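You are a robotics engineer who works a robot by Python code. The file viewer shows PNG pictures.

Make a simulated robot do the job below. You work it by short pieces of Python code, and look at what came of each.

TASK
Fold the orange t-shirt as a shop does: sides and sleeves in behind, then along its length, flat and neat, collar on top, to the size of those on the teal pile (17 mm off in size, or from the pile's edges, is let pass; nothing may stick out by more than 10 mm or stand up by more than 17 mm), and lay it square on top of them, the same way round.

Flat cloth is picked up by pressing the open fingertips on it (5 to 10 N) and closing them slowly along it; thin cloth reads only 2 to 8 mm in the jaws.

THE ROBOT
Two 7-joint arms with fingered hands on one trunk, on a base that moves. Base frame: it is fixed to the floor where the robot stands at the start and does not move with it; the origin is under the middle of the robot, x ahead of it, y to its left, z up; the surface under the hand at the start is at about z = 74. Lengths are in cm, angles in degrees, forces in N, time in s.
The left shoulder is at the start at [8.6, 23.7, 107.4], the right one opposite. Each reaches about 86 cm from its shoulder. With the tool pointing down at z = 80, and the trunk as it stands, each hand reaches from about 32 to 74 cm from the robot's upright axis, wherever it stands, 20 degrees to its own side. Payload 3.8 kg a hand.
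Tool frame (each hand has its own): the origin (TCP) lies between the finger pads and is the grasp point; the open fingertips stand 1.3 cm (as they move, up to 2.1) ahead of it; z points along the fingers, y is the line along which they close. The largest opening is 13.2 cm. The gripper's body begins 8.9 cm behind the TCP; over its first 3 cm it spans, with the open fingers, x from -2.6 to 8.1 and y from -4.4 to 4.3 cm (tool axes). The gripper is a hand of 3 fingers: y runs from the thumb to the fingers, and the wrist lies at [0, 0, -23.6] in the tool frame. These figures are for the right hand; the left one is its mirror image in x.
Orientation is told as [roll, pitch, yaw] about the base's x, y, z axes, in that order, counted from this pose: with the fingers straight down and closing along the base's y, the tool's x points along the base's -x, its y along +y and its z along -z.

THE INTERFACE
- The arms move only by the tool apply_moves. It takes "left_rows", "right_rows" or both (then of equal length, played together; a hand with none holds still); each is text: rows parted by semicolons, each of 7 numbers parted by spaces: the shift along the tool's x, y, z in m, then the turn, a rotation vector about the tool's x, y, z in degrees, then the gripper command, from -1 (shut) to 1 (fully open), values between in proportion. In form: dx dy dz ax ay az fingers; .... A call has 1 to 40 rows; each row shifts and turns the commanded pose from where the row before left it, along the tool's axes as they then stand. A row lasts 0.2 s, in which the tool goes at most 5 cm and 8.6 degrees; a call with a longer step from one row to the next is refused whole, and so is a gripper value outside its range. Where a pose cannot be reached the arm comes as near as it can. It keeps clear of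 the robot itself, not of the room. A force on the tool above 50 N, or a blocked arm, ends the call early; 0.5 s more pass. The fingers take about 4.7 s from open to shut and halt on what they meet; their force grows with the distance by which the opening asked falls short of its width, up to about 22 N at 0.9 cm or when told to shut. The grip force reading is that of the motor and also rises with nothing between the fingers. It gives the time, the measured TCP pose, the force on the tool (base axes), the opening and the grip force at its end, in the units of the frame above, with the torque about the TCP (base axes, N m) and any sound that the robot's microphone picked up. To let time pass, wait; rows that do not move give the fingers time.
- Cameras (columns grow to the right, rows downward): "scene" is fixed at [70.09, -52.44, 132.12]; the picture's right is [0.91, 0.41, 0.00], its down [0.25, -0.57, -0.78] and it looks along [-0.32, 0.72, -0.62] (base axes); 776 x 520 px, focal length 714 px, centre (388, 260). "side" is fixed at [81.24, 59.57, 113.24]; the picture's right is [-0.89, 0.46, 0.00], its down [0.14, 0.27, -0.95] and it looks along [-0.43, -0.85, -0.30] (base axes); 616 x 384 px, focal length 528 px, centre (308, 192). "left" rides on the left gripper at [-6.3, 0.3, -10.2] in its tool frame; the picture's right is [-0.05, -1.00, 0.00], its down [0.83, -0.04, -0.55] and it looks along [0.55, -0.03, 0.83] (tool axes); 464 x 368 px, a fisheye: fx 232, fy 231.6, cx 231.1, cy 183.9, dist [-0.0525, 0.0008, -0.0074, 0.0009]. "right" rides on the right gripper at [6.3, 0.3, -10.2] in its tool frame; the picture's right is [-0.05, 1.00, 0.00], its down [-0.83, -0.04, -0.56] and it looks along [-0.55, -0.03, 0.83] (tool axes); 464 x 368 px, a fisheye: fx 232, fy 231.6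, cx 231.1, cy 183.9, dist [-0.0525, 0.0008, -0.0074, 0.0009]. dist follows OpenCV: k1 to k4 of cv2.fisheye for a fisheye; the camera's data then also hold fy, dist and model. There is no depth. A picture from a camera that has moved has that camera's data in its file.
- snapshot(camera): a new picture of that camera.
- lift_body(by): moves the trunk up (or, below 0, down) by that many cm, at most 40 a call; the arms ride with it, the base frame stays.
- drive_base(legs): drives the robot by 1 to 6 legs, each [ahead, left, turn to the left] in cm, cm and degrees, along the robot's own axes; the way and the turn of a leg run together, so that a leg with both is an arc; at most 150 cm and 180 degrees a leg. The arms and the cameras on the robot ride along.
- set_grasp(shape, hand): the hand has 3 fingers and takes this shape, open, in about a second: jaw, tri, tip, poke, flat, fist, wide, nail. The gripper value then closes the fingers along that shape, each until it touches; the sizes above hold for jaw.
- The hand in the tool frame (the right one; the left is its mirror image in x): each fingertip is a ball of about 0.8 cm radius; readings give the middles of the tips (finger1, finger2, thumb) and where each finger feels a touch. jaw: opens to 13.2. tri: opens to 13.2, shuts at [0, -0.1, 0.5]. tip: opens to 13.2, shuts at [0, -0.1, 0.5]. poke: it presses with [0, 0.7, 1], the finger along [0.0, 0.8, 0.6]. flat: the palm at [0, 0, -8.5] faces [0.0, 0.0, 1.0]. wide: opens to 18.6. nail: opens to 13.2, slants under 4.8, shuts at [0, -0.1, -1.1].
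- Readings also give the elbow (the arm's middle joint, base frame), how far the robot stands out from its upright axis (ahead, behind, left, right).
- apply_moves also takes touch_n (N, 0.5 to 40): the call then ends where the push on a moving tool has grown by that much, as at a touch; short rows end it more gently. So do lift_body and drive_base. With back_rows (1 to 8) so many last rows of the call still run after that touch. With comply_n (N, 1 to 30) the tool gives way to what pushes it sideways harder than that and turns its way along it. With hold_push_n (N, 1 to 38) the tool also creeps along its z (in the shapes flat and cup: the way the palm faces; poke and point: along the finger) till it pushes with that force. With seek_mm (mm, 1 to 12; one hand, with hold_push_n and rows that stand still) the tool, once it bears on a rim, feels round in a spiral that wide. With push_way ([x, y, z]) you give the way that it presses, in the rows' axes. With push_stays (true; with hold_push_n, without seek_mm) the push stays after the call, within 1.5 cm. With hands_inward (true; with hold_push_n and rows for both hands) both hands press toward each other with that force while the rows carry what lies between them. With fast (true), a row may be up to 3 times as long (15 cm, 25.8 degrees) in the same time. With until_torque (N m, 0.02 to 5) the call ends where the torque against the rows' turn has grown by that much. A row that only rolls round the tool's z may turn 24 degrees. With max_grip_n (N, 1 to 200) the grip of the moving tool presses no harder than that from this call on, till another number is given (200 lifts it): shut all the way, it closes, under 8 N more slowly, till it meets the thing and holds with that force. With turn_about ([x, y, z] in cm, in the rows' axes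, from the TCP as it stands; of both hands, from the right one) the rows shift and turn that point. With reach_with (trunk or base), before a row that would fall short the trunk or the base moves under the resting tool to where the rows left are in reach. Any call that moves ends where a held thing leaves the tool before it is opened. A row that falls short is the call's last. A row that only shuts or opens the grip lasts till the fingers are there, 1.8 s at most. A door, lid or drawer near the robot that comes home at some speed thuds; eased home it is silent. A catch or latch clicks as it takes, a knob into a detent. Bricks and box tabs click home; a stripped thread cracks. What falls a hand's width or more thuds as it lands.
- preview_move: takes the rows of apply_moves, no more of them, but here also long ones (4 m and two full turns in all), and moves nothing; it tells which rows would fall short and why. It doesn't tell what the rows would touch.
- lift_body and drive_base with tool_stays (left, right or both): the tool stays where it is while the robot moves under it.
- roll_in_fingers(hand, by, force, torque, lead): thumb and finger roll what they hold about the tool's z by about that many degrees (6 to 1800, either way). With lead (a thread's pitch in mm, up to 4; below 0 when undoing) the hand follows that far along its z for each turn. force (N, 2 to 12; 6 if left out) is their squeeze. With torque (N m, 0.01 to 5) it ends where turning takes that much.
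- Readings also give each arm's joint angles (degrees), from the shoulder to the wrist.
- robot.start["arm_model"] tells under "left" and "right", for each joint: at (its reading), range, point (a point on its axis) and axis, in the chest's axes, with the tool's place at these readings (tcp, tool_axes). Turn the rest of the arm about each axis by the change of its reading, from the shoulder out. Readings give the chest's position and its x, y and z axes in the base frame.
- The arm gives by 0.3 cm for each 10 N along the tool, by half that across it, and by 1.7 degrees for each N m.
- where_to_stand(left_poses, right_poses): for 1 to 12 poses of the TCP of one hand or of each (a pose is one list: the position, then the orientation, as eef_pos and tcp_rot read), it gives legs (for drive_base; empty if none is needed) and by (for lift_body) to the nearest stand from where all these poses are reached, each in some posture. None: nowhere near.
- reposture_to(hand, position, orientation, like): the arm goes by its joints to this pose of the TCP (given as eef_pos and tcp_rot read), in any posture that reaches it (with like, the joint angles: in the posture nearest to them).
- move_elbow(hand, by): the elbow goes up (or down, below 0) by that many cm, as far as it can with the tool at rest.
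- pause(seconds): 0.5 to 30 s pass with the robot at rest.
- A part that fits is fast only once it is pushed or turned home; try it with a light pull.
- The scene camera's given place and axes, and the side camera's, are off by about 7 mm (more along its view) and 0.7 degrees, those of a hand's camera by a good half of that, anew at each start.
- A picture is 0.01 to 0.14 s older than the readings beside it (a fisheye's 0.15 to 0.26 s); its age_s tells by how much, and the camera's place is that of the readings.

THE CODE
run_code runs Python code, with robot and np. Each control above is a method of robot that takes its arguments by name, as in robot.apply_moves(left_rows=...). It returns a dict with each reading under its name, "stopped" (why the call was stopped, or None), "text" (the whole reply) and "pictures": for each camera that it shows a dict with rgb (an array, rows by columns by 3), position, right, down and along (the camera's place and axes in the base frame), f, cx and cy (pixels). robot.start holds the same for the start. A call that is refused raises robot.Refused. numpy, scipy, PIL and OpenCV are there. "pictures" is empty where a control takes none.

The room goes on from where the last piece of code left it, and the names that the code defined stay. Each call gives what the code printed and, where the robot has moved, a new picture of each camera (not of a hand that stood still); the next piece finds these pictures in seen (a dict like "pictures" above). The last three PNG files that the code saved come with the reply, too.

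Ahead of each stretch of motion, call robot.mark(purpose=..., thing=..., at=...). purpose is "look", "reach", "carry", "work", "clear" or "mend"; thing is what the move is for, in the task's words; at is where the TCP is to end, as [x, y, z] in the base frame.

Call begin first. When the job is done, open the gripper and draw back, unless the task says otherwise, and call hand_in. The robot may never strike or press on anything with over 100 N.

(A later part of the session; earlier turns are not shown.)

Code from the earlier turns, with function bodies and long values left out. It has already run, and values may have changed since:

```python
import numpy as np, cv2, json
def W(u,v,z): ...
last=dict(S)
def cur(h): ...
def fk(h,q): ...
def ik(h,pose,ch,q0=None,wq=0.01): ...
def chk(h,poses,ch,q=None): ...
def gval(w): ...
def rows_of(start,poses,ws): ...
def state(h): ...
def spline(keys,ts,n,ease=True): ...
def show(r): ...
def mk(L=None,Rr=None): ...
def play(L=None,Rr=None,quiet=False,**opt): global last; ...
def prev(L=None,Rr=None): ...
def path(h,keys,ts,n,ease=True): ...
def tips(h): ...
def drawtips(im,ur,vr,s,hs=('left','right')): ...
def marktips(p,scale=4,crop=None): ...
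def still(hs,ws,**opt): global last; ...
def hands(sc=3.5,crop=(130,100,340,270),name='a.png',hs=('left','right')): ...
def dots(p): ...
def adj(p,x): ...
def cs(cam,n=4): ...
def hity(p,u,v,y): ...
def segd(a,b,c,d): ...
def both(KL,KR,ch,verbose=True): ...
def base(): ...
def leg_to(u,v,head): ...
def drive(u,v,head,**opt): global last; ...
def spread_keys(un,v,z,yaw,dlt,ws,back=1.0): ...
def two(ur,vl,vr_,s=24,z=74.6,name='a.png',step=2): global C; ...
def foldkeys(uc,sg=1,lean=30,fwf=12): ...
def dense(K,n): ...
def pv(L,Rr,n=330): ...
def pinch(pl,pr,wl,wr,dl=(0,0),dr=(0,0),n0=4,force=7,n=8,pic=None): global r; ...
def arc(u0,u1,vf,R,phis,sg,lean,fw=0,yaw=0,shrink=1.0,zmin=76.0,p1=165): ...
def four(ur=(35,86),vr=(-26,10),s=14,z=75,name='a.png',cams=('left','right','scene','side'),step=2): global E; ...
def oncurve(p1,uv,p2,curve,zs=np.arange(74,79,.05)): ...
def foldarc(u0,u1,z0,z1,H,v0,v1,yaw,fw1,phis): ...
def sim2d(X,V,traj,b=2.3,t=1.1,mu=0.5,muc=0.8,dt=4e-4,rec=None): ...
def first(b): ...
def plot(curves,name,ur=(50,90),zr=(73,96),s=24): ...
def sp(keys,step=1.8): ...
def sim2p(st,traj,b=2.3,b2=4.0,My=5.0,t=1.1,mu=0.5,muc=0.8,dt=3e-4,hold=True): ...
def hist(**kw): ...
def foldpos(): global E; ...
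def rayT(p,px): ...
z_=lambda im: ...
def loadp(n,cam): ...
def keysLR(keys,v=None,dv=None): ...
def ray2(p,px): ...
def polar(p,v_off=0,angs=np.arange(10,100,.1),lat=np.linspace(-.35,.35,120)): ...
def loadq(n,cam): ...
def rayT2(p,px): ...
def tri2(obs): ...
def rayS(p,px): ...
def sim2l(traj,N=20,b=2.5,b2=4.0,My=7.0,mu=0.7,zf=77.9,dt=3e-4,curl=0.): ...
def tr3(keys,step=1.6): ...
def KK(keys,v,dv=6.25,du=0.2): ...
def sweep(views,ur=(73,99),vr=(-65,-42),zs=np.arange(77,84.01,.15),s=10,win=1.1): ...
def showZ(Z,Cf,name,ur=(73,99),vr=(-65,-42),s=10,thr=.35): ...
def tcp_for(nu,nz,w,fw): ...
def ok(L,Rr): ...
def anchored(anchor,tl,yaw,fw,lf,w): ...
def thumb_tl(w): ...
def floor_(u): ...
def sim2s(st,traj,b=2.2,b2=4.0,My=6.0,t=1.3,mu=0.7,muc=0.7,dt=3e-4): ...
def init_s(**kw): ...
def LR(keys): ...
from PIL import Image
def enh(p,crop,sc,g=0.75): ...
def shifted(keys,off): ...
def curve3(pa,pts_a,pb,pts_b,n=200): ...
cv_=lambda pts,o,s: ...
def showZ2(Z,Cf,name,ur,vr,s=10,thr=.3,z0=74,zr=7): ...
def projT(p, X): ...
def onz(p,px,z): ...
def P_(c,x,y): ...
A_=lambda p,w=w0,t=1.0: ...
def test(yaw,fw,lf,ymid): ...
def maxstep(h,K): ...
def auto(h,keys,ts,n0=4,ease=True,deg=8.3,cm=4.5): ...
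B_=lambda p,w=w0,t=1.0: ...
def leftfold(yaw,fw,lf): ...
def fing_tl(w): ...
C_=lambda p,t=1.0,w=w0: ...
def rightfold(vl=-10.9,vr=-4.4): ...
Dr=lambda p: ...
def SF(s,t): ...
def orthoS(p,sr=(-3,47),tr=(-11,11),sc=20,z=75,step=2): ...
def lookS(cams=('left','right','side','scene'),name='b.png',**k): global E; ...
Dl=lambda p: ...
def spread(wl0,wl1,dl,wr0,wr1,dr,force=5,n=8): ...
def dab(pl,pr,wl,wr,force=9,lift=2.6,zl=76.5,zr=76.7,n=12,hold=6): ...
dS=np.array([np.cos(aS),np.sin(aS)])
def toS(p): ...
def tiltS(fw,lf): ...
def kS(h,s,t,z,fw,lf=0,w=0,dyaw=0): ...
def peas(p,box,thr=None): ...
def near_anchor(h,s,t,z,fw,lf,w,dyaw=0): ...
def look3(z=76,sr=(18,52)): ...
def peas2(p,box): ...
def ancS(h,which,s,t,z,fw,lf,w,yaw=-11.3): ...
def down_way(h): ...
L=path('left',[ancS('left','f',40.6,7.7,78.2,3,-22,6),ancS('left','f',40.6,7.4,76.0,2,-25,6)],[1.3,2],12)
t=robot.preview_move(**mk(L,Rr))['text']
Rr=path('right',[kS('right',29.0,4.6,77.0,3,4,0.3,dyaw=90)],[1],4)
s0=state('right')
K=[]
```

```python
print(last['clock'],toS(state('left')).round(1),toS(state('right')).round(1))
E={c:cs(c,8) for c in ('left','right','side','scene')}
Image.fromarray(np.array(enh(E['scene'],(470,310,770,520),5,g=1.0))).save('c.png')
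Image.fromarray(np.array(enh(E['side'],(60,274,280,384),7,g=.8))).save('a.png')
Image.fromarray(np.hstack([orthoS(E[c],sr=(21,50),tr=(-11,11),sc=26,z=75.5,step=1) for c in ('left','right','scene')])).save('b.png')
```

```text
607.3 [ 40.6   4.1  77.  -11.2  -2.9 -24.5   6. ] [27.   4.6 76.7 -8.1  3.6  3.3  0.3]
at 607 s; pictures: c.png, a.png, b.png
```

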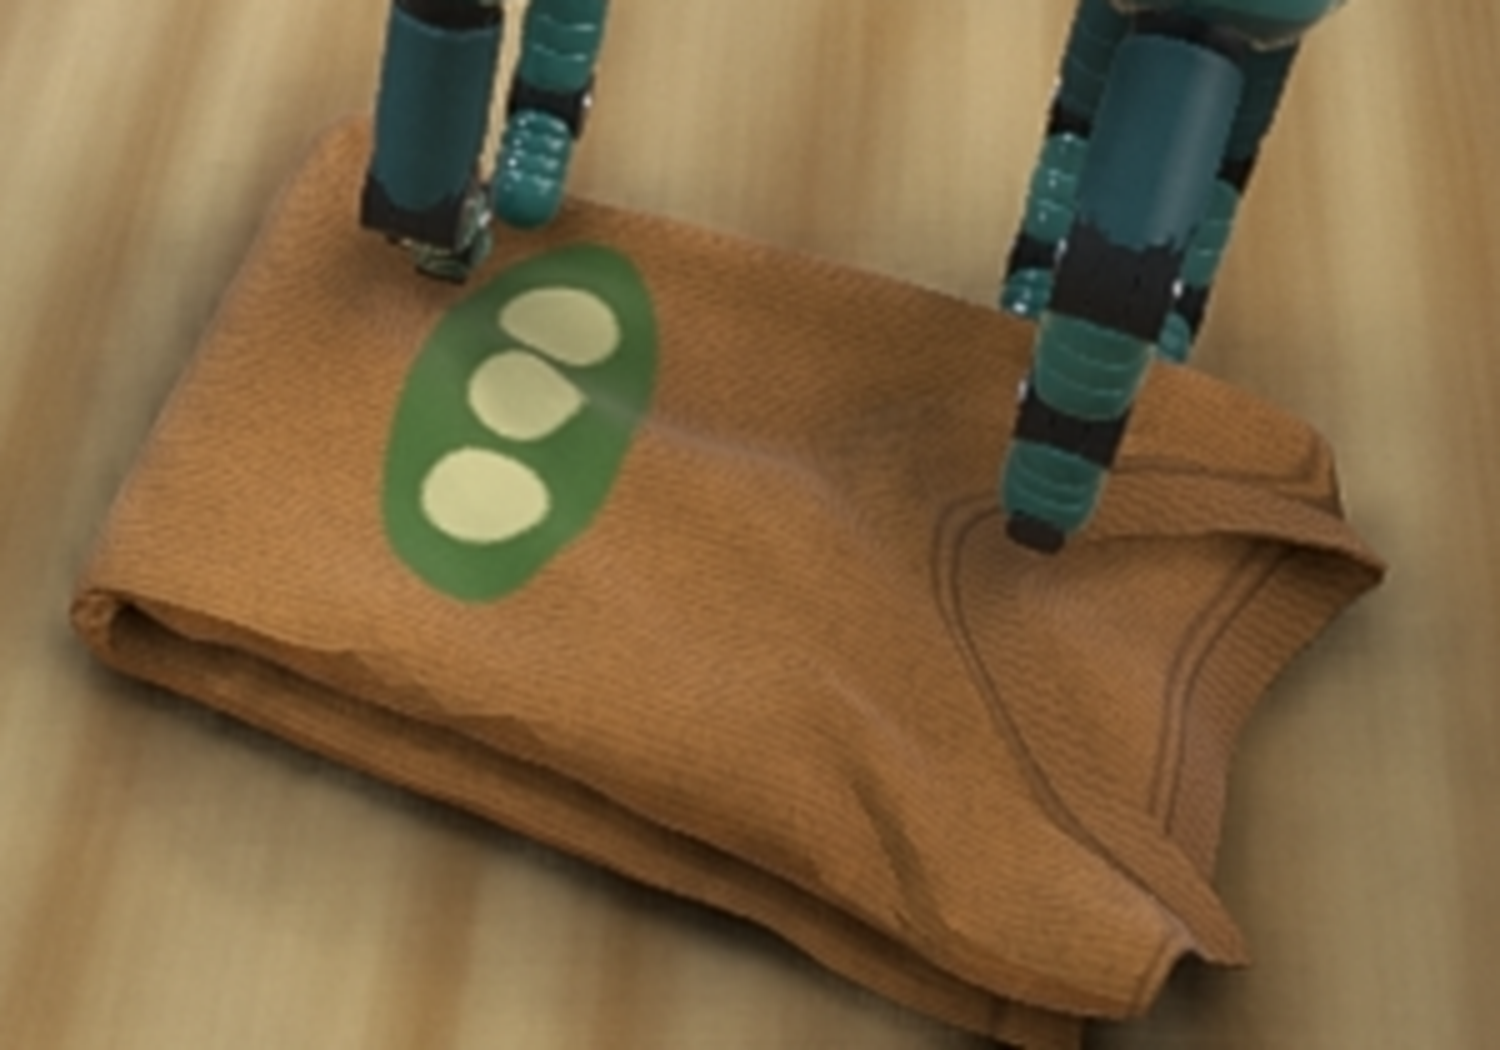

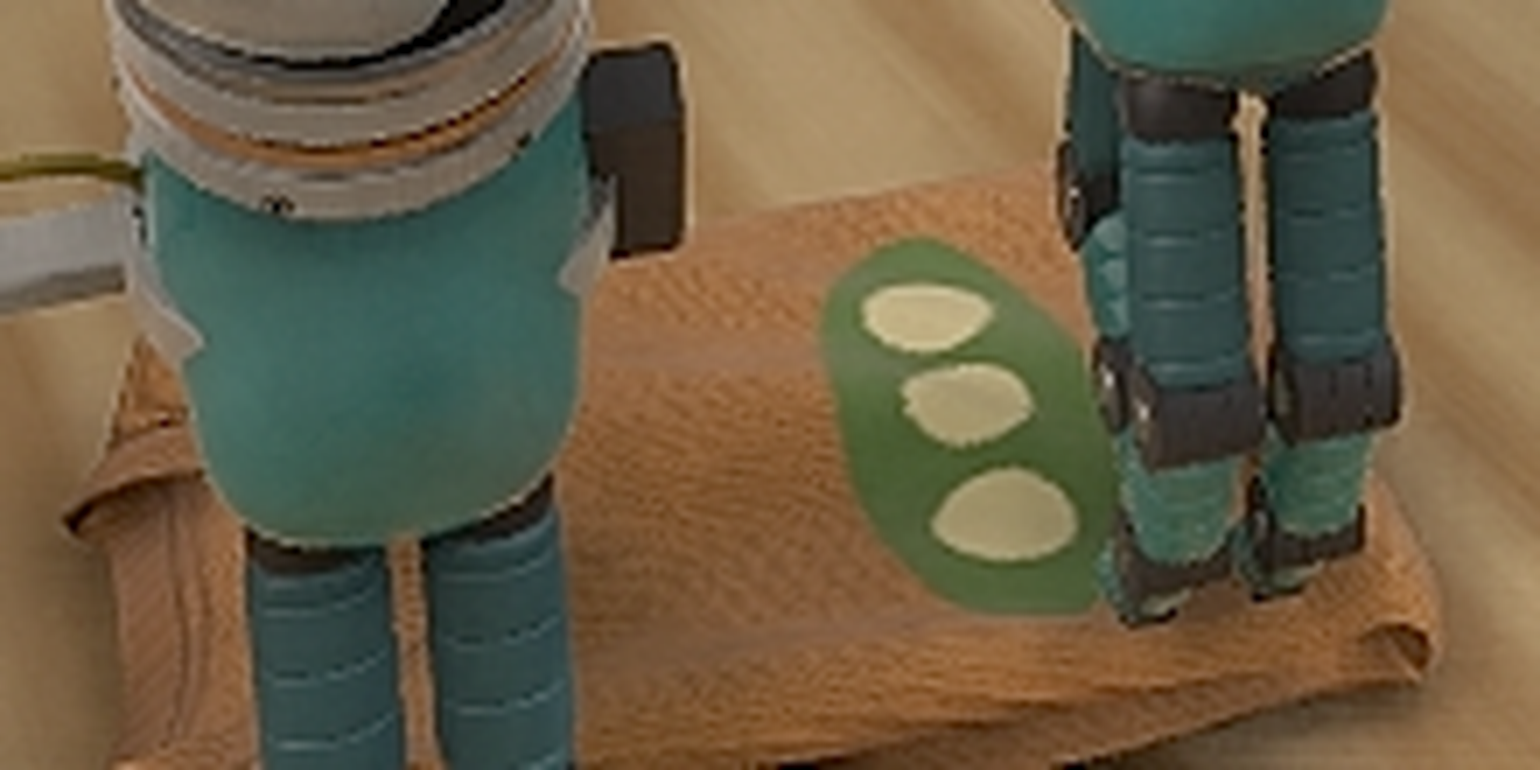

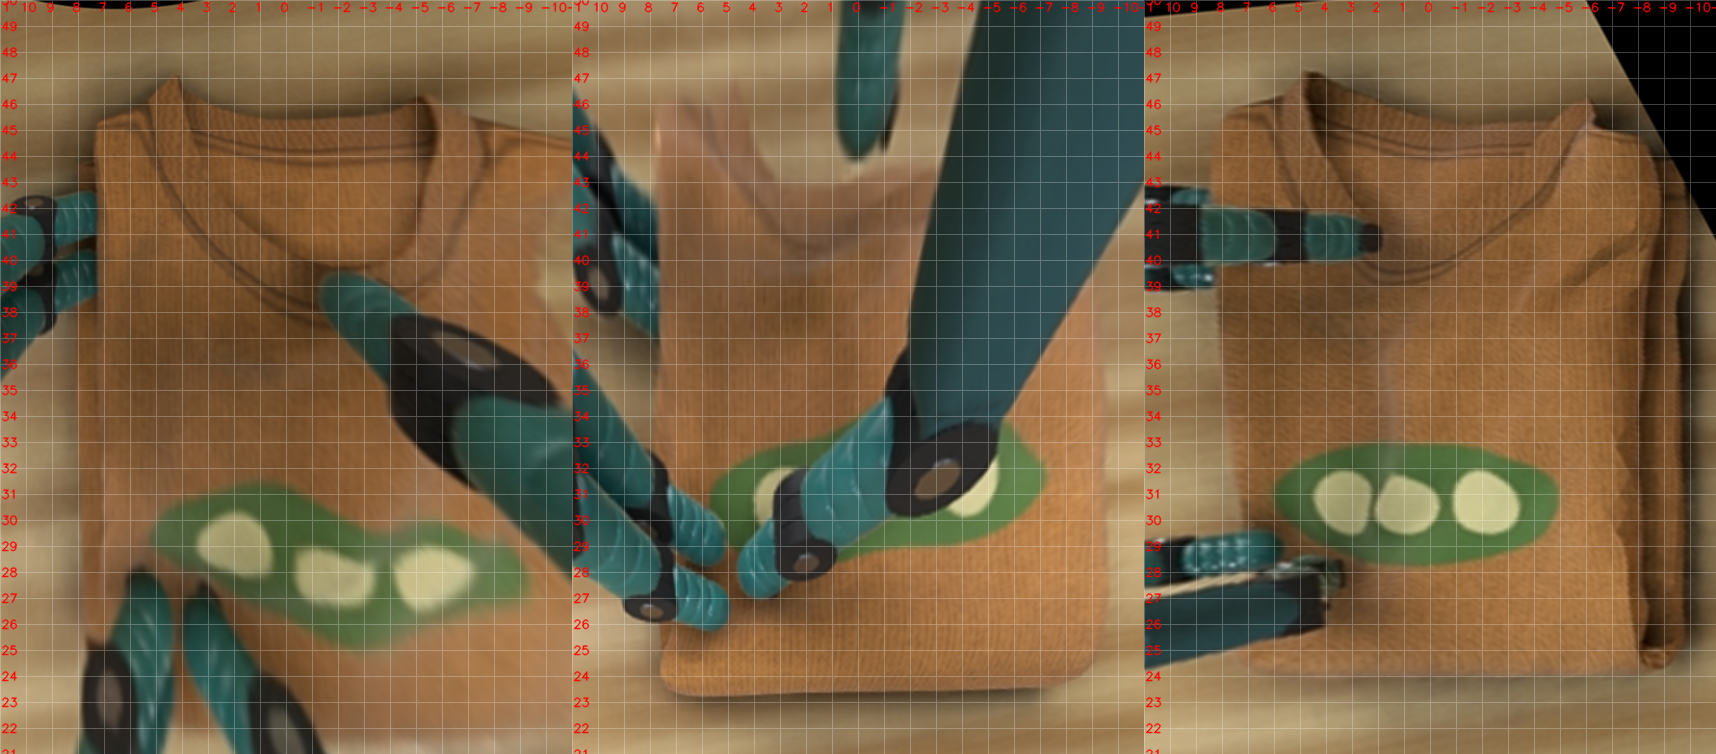

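```python
Rr=path('right',[kS('right',27.3,4.2,78.8,4,2,1.0,dyaw=92),kS('right',30.6,1.2,79.8,6,-1,5.5,dyaw=90),kS('right',30.8,1.0,77.4,5,-1,6,dyaw=90)],[0.7,1.8,2.6],13)
Rr[-3:,6]=6
t=robot.preview_move(**mk(None,Rr))['text']; print(t[:300])
if 'every row' in t:
    play(None,Rr)
    r=still(['right'],[6]*8,hold_push_n=2.5)
    print([toS(t).round(2) for t in tips('right')], [l for l in r['text'].split('\n') if 'touch' in l])
    s0=state('right'); K=[]
    for f in [.08,.2,.35,.5,.65,.8,.92,1,1]:
        q=s0.copy(); q[:2]-=dS*2.8*f; K.append(q)
    play(None,np.array(K),hold_push_n=2.5)
    print([toS(t).round(2) for t in tips('right')])
    E={c:cs(c,8) for c in ('left','right','side','scene')}
    Image.fromarray(np.array(enh(E['scene'],(460,310,760,520),4.5,g=1.0))).save('c.png')
    Image.fromarray(np.hstack([orthoS(E[c],sr=(20,49),tr=(-11,11),sc=26,z=75.5,step=1) for c in ('left','right','scene')])).save('b.png')
```

```text
every row is in reach
right fingertips at the last pose, as now bent (base frame): [[66.4, 3.8, 76.7], [68.8, 3.6, 76.9], [67.4, 1.7, 77.0]]
t 610.3 stopped None
  left [ 77.5  -3.7  77.  -11.2  -2.9 -24.5] w 6.0 gf 0.1 F [-0.4, 0.1, 4.2] q [108, 33, -88, 38, -58, 64, -69]
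  right [ 67.3  -4.8  77.4 -11.6   4.9  -1.9] w 5.91 gf 0.0 F [0.4, 0.1, 1.0] q [106, 27, -74, 68, 78, -84, -26]
   > stops so far: 3
t 612.3 stopped None
  left [ 77.5  -3.7  77.  -11.2  -2.9 -24.5] w 6.0 gf 0.2 F [-0.5, 0.0, 4.6] q [108, 33, -88, 38, -58, 64, -69]
  right [ 67.4  -4.8  77.1 -11.6   4.9  -1.9] w 5.91 gf 0.0 F [0.4, 0.1, 1.0] q [106, 26, -74, 67, 78, -84, -26]
   > stops so far: 3
[array([29.7 ,  4.91, 76.38]), array([32.13,  4.76, 76.47]), array([30.83, -2.85, 76.74])] []
t 614.4 stopped None
  left [ 77.5  -3.7  77.  -11.2  -2.9 -24.5] w 6.0 gf 0.1 F [-0.6, 0.3, 4.1] q [108, 33, -88, 38, -58, 64, -69]
  right [ 64.6  -4.3  76.6 -11.6   4.9  -1.9] w 5.94 gf 0.1 F [1.4, 0.0, 1.5] q [104, 29, -74, 76, 76, -84, -20]
   > stops so far: 3
[array([26.94,  4.84, 75.95]), array([29.35,  4.75, 76.06]), array([28.07, -2.93, 76.31])]
at 615 s; pictures: scene, right, side, c.png, b.png
```

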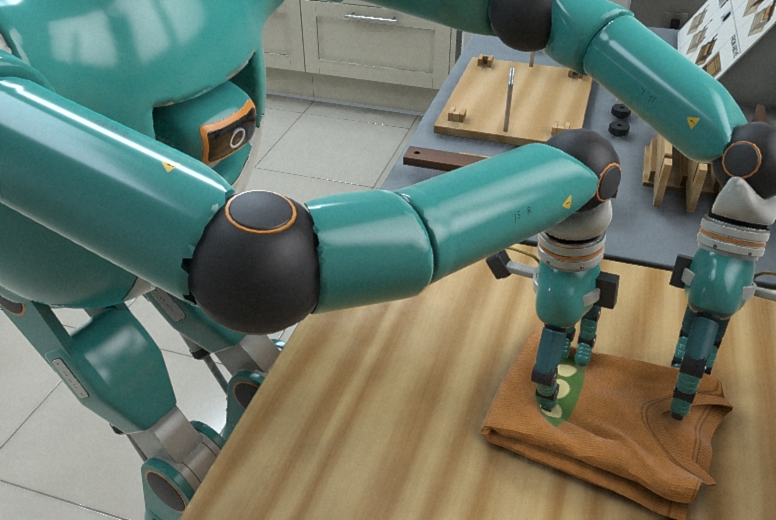

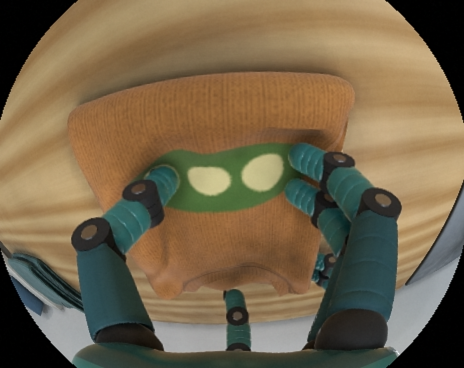

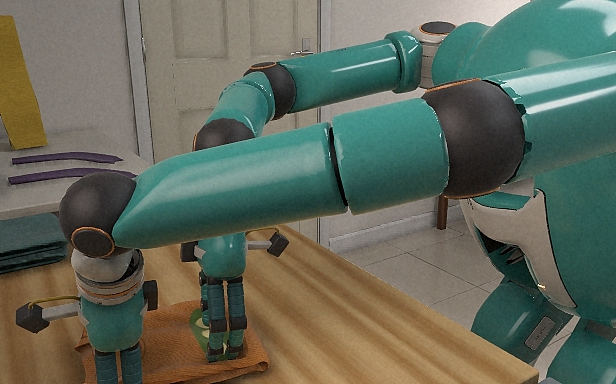

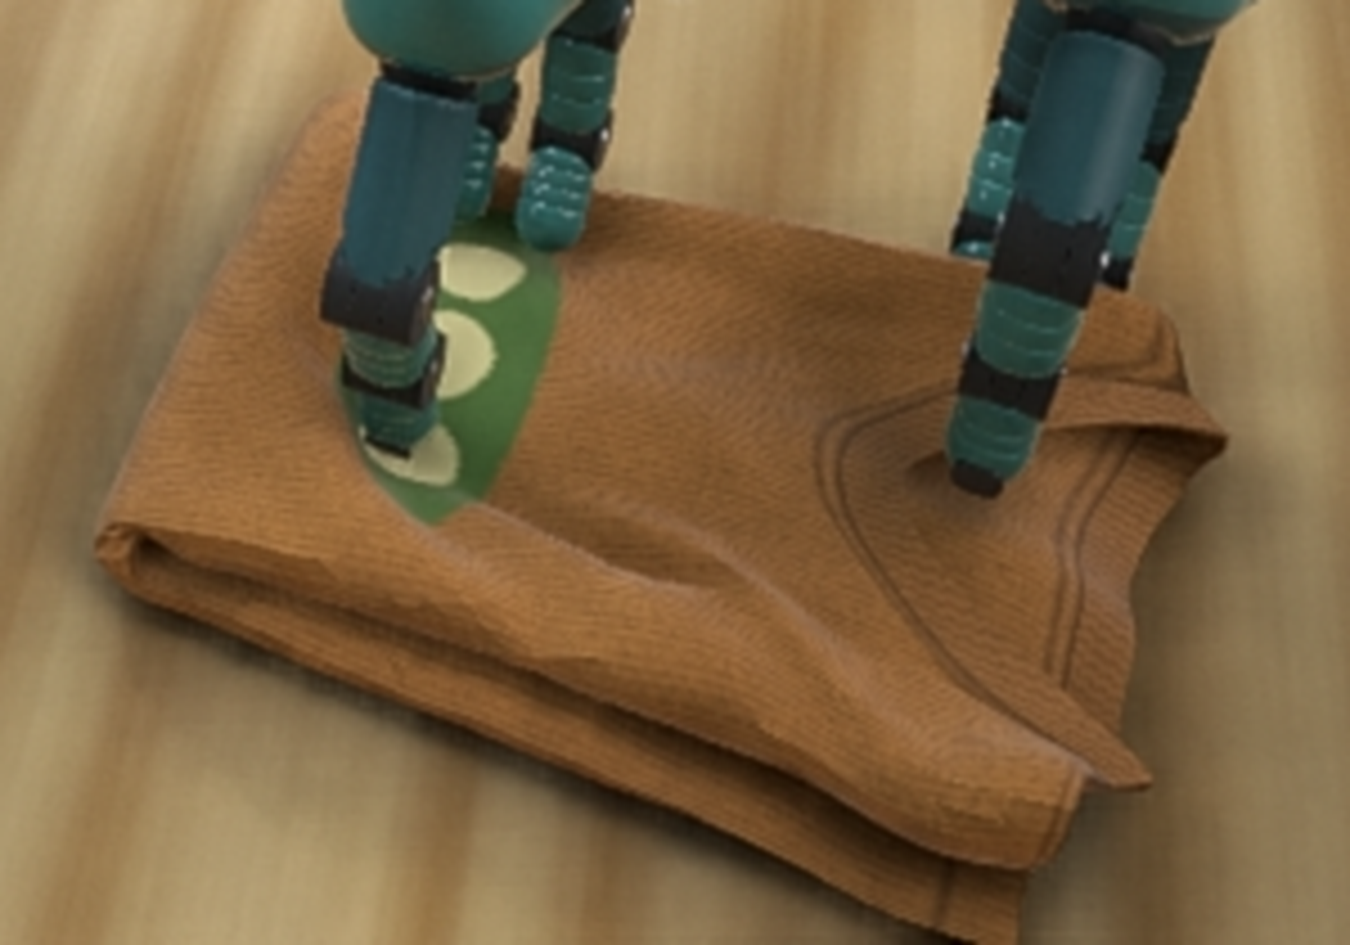

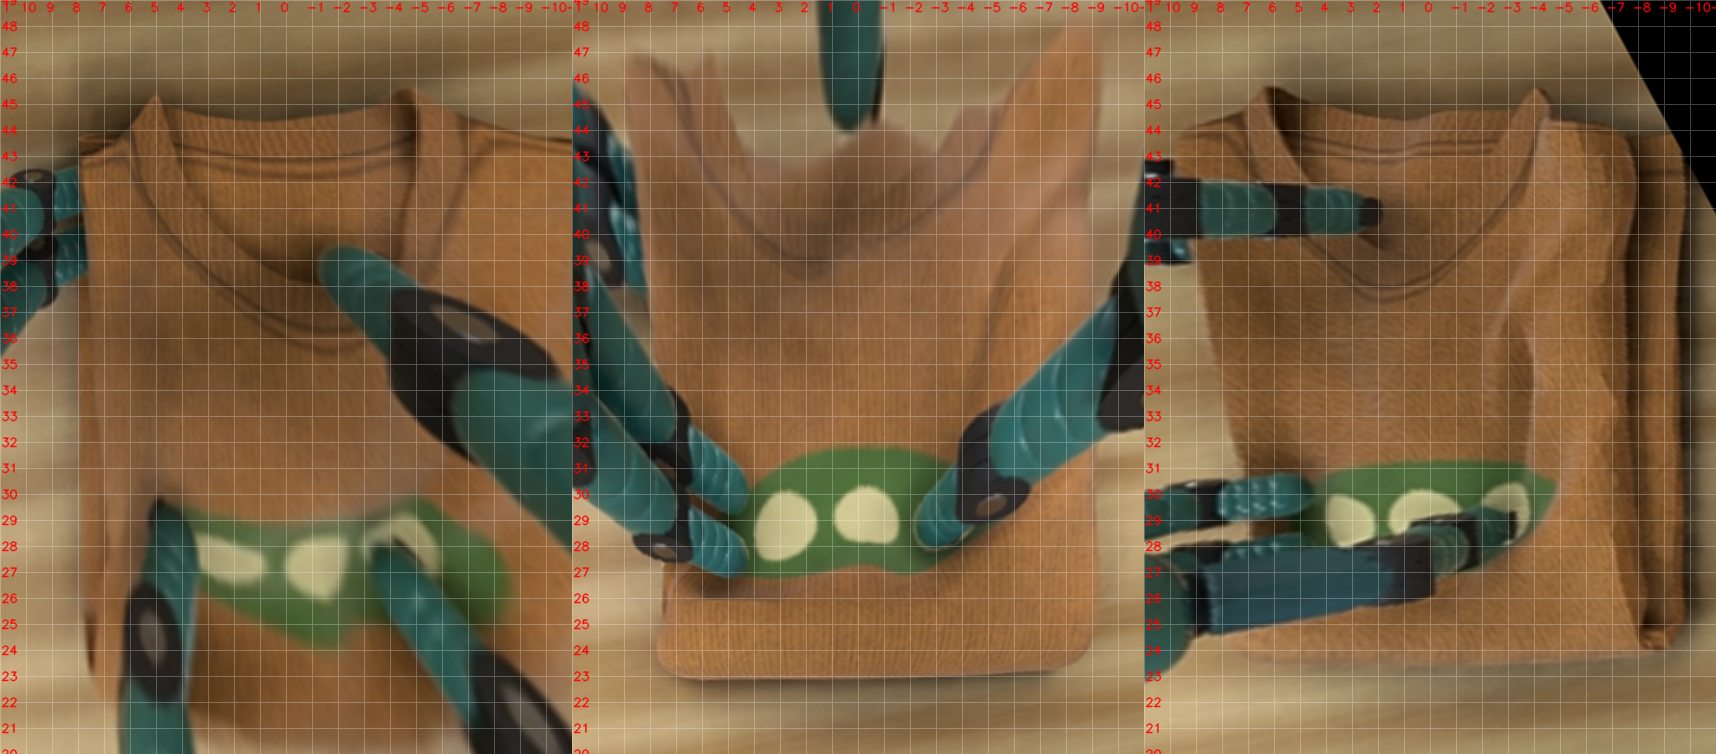

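```python
robot.mark(purpose="reach",thing="folded orange t-shirt (both sides, all layers)",at=[float(x) for x in W(*SF(40.6,-0.6),75.8)])
L=path('left',[ancS('left','f',40.6,7.6,75.6,2,-25,6),ancS('left','f',40.6,9.6,76.0,2,-25,6),ancS('left','f',40.6,10.2,78.5,4,-18,5.2),kS('left',40.6,6.6,80.5,5,-9,4.6,dyaw=-90)],[0.5,1.3,2.1,3],14)
Rr=path('right',[kS('right',28.1,1.0,77.6,5,-1,6,dyaw=90),kS('right',28.8,0.3,80.3,5,0,5.6,dyaw=90),kS('right',33,-3.5,81.2,5,4,4.5,dyaw=90),kS('right',36.5,-6.0,81.2,5,7,3.5,dyaw=90)],[0.5,1.3,2.1,3],14)
t=robot.preview_move(**mk(L,Rr))['text']; print(t[:300])
if 'every row' in t:
    play(L,Rr)
    E={c:cs(c,8) for c in ('left','right','side','scene')}
    Image.fromarray(np.hstack([np.array(enh(E['scene'],(460,310,760,520),3,g=1.0)),np.array(enh(E['side'],(60,258,280,384),5,g=.8))])).save('c.png')
    Image.fromarray(np.hstack([orthoS(E[c],sr=(20,49),tr=(-11,11),sc=26,z=76,step=1) for c in ('left','right','scene')])).save('b.png')
    hands(sc=2,crop=(0,0,464,368))
```

```text
every row is in reach
left fingertips at the last pose, as now bent (base frame): [[79.2, 11.0, 79.2], [76.8, 11.2, 79.0], [77.3, 3.5, 80.5]]
right fingertips at the last pose, as now bent (base frame): [[71.7, -0.8, 81.0], [74.1, -1.0, 81.1], [72.3, -8.5, 80.3]]
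t 617.6 stopped None
  left [ 78.   -1.2  80.2 -11.1   2.9 -10. ] w 4.62 gf 0.1 F [0.1, 0.4, -0.7] q [116, 34, -97, 47, -67, 67, -56]
  right [ 71.6 -12.8  81.2 -11.2   6.    5.5] w 3.48 gf 0.0 F [0.4, 0.0, 1.1] q [105, 36, -67, 62, 83, -83, -42]
   > stops so far: 3
at 618 s; pictures: scene, right, left, side, c.png, b.png, a.png
```

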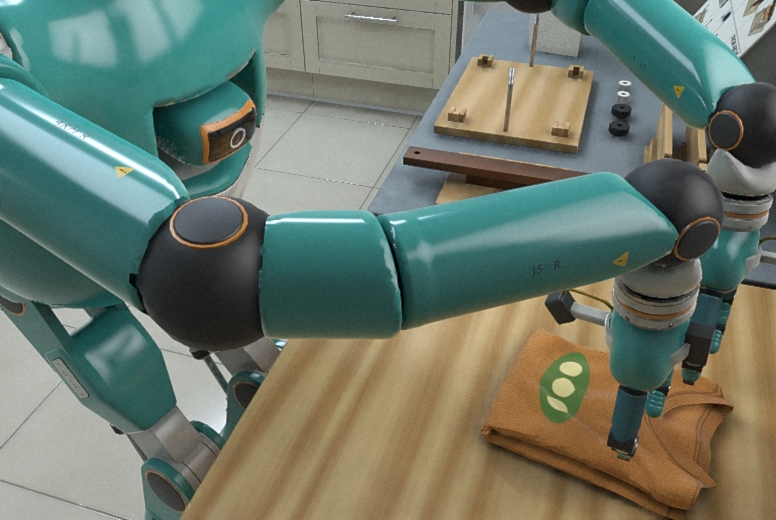

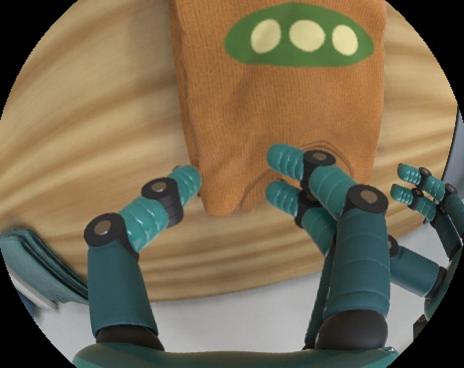

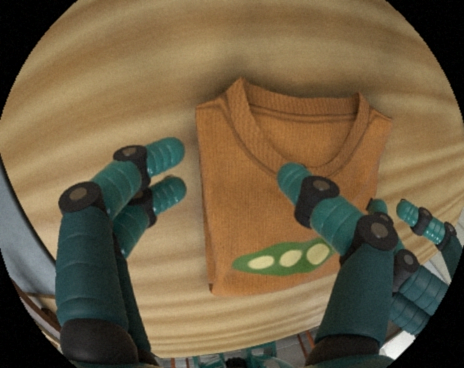

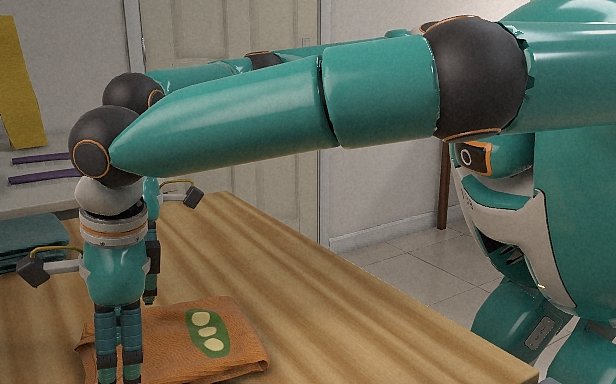

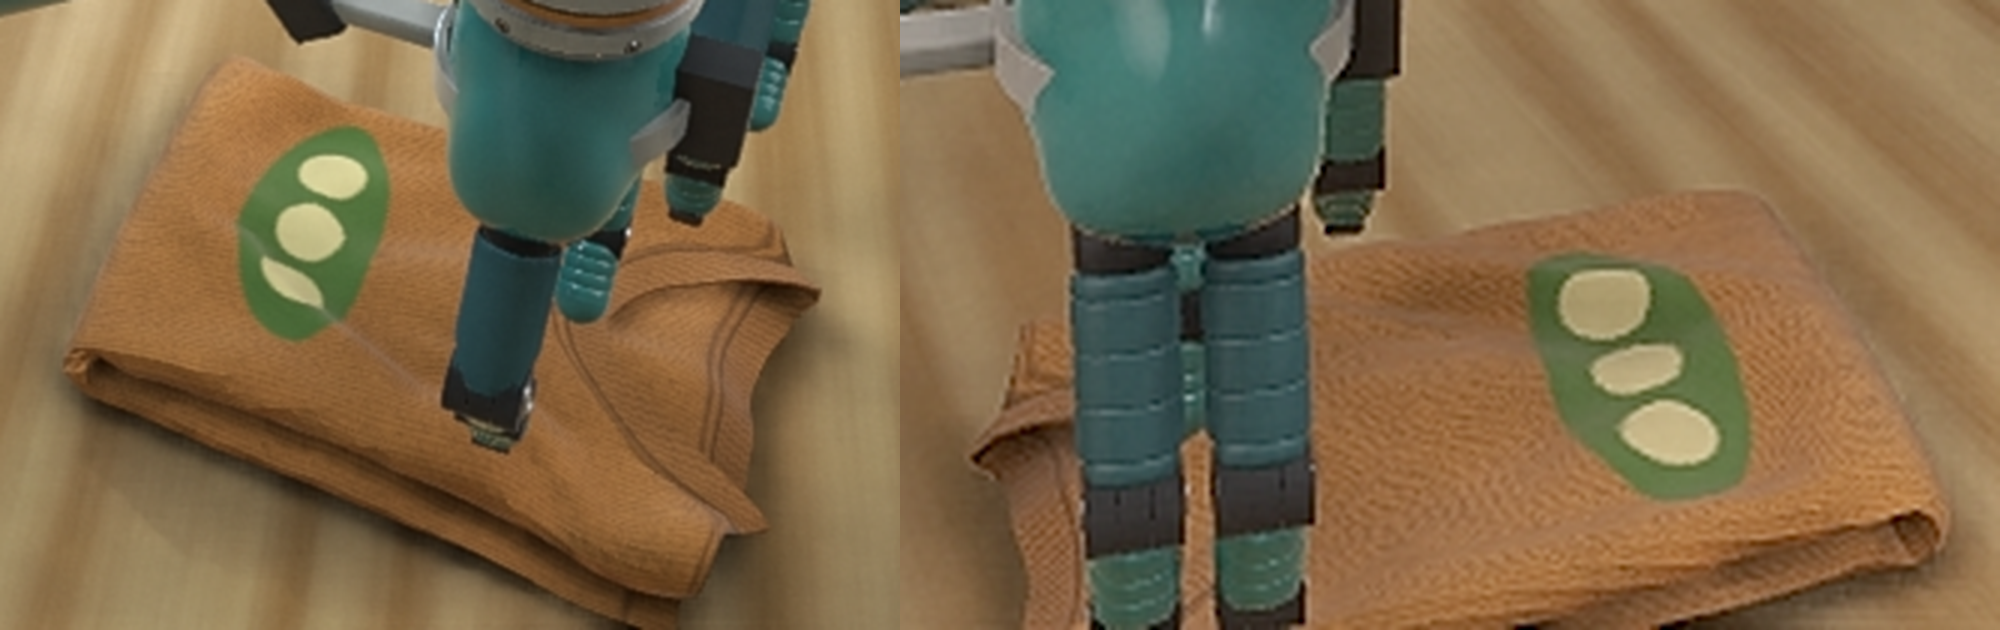

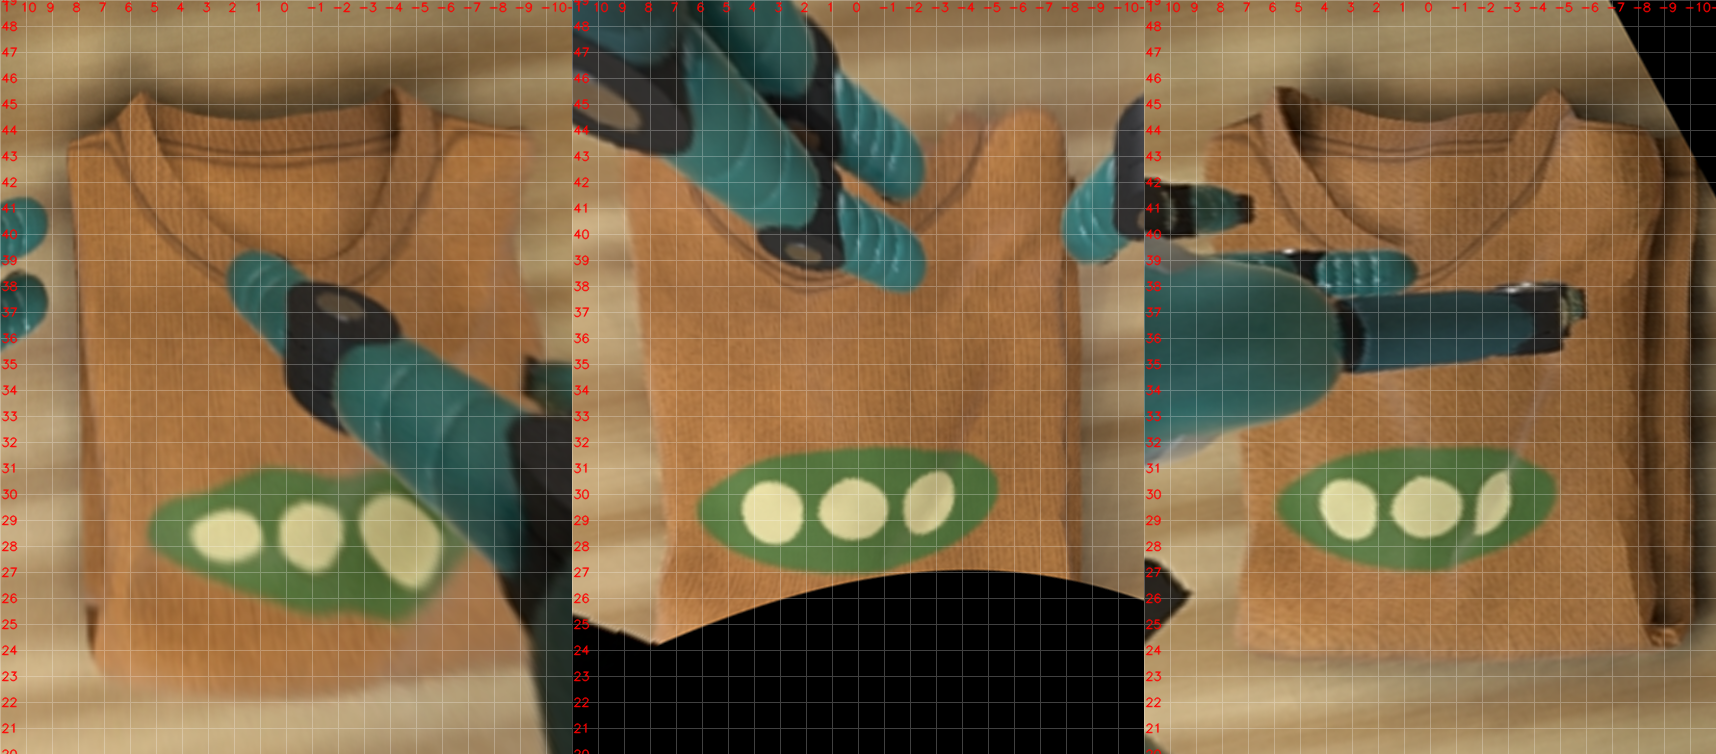

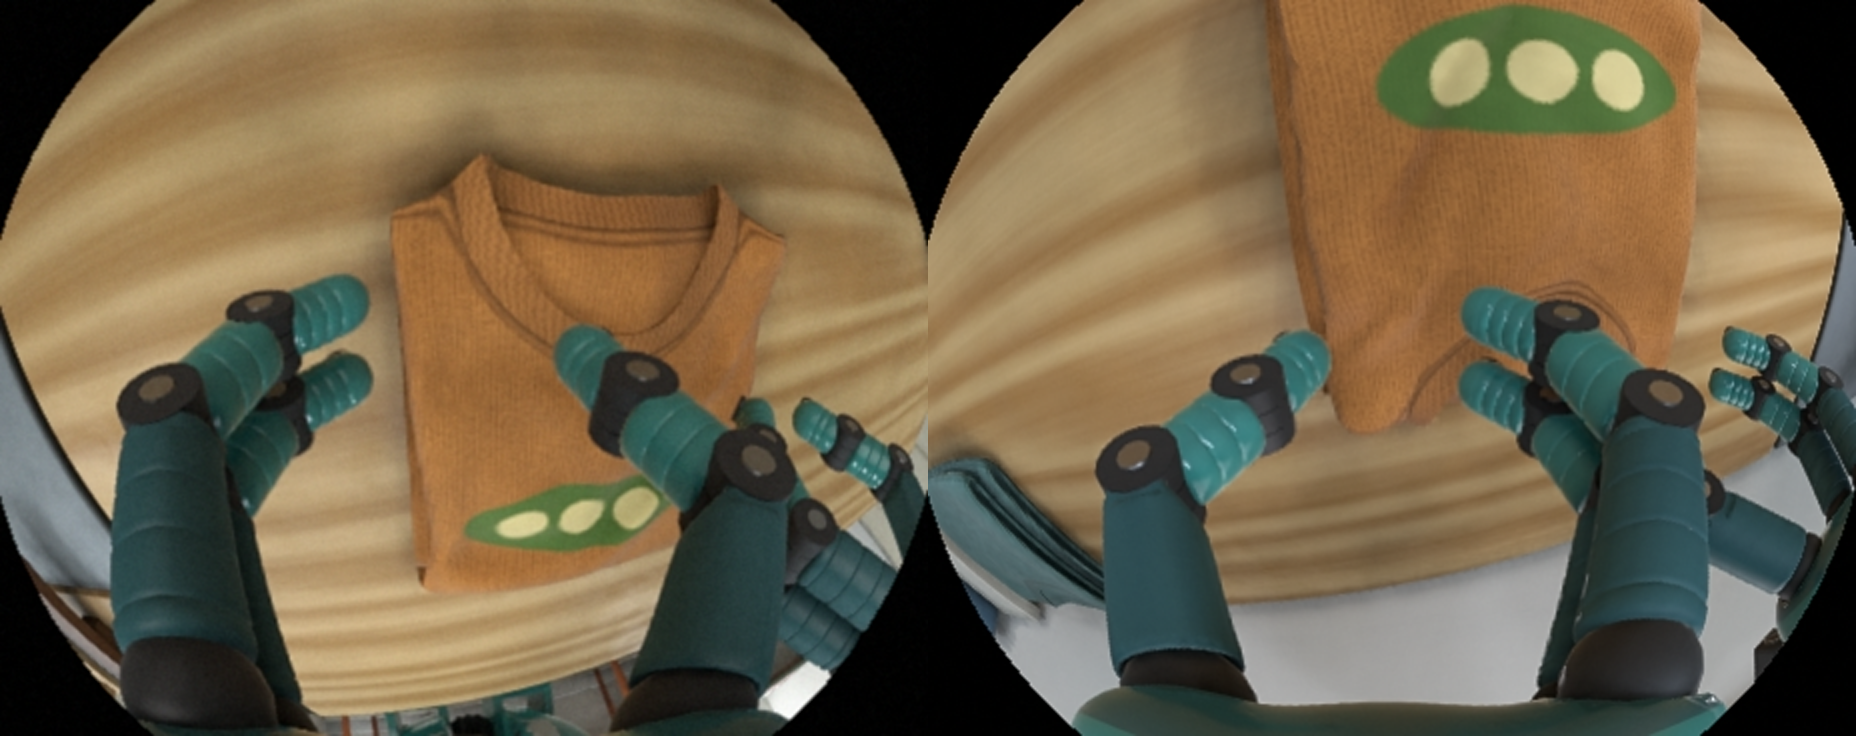

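```python
robot.mark(purpose="work",thing="folded orange t-shirt (smooth the right side)",at=[float(x) for x in W(*SF(35,-3.5),76.5)])
Rr=path('right',[kS('right',35.0,-3.0,80.3,5,3,2.4,dyaw=90),kS('right',34.8,-2.6,77.2,4,2,2.4,dyaw=90)],[1,2],8)
Rr[3:,6]=2.4
t=robot.preview_move(**mk(None,Rr))['text']; print(t[:100])
if 'every row' in t:
    play(None,Rr,touch_n=4)
    r=still(['right'],[2.4]*7,hold_push_n=4)
    print([toS(t).round(2) for t in tips('right')])
    spread(None,None,0,2.4,4.2,-0.9,force=4,n=6)
    print([toS(t).round(2) for t in tips('right')])
    E={c:cs(c,8) for c in ('left','right','side','scene')}
    Image.fromarray(np.hstack([np.array(enh(E['scene'],(460,310,760,520),3,g=1.0)),np.array(enh(E['side'],(60,258,280,384),5,g=.8))])).save('c.png')
    Image.fromarray(np.hstack([orthoS(E[c],sr=(20,49),tr=(-11,11),sc=26,z=76,step=1) for c in ('left','right','scene')])).save('b.png')
    hands(sc=2,crop=(0,0,464,368))
```

```text
every row is in reach
right fingertips at the last pose, as now bent (base frame): [[70.1, 1.4, 76.7
t 620.7 stopped None
  left [ 78.   -1.2  80.2 -11.1   3.  -10.1] w 4.62 gf 0.0 F [0.1, 0.2, -0.8] q [116, 34, -97, 47, -67, 67, -56]
  right [ 70.5  -9.1  77.3 -11.    4.6   1.2] w 2.34 gf 0.0 F [0.1, 0.0, 0.1] q [105, 29, -71, 60, 80, -82, -37]
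   > stops so far: 3
t 622.5 stopped None
  left [ 78.   -1.2  80.2 -11.1   3.  -10.1] w 4.62 gf 0.1 F [-0.1, 0.3, -1.1] q [116, 34, -97, 47, -67, 67, -56]
  right [ 70.5  -9.2  76.5 -11.    4.7   1.2] w 2.37 gf 0.1 F [0.2, -0.3, 2.8] q [104, 29, -72, 59, 79, -81, -38]
   > stops so far: 3
[array([33.58, -0.61, 76.  ]), array([36.03, -0.56, 76.16]), array([34.77, -4.75, 76.03])]
t 624.6 stopped None
  left [ 78.   -1.2  80.2 -11.1   3.  -10.1] w 4.62 gf 0.1 F [-0.1, 0.4, -1.0] q [116, 34, -97, 47, -67, 67, -56]
  right [ 70.3 -10.   76.2 -11.    4.6   1.2] w 3.39 gf 3.6 F [0.1, -0.3, 2.8] q [103, 30, -71, 60, 79, -81, -38]
   > stops so far: 3
[array([33.59, -1.27, 75.73]), array([36.06, -1.06, 75.96]), array([34.83, -5.58, 75.92])]
at 625 s; pictures: scene, right, side, c.png, b.png, a.png
```

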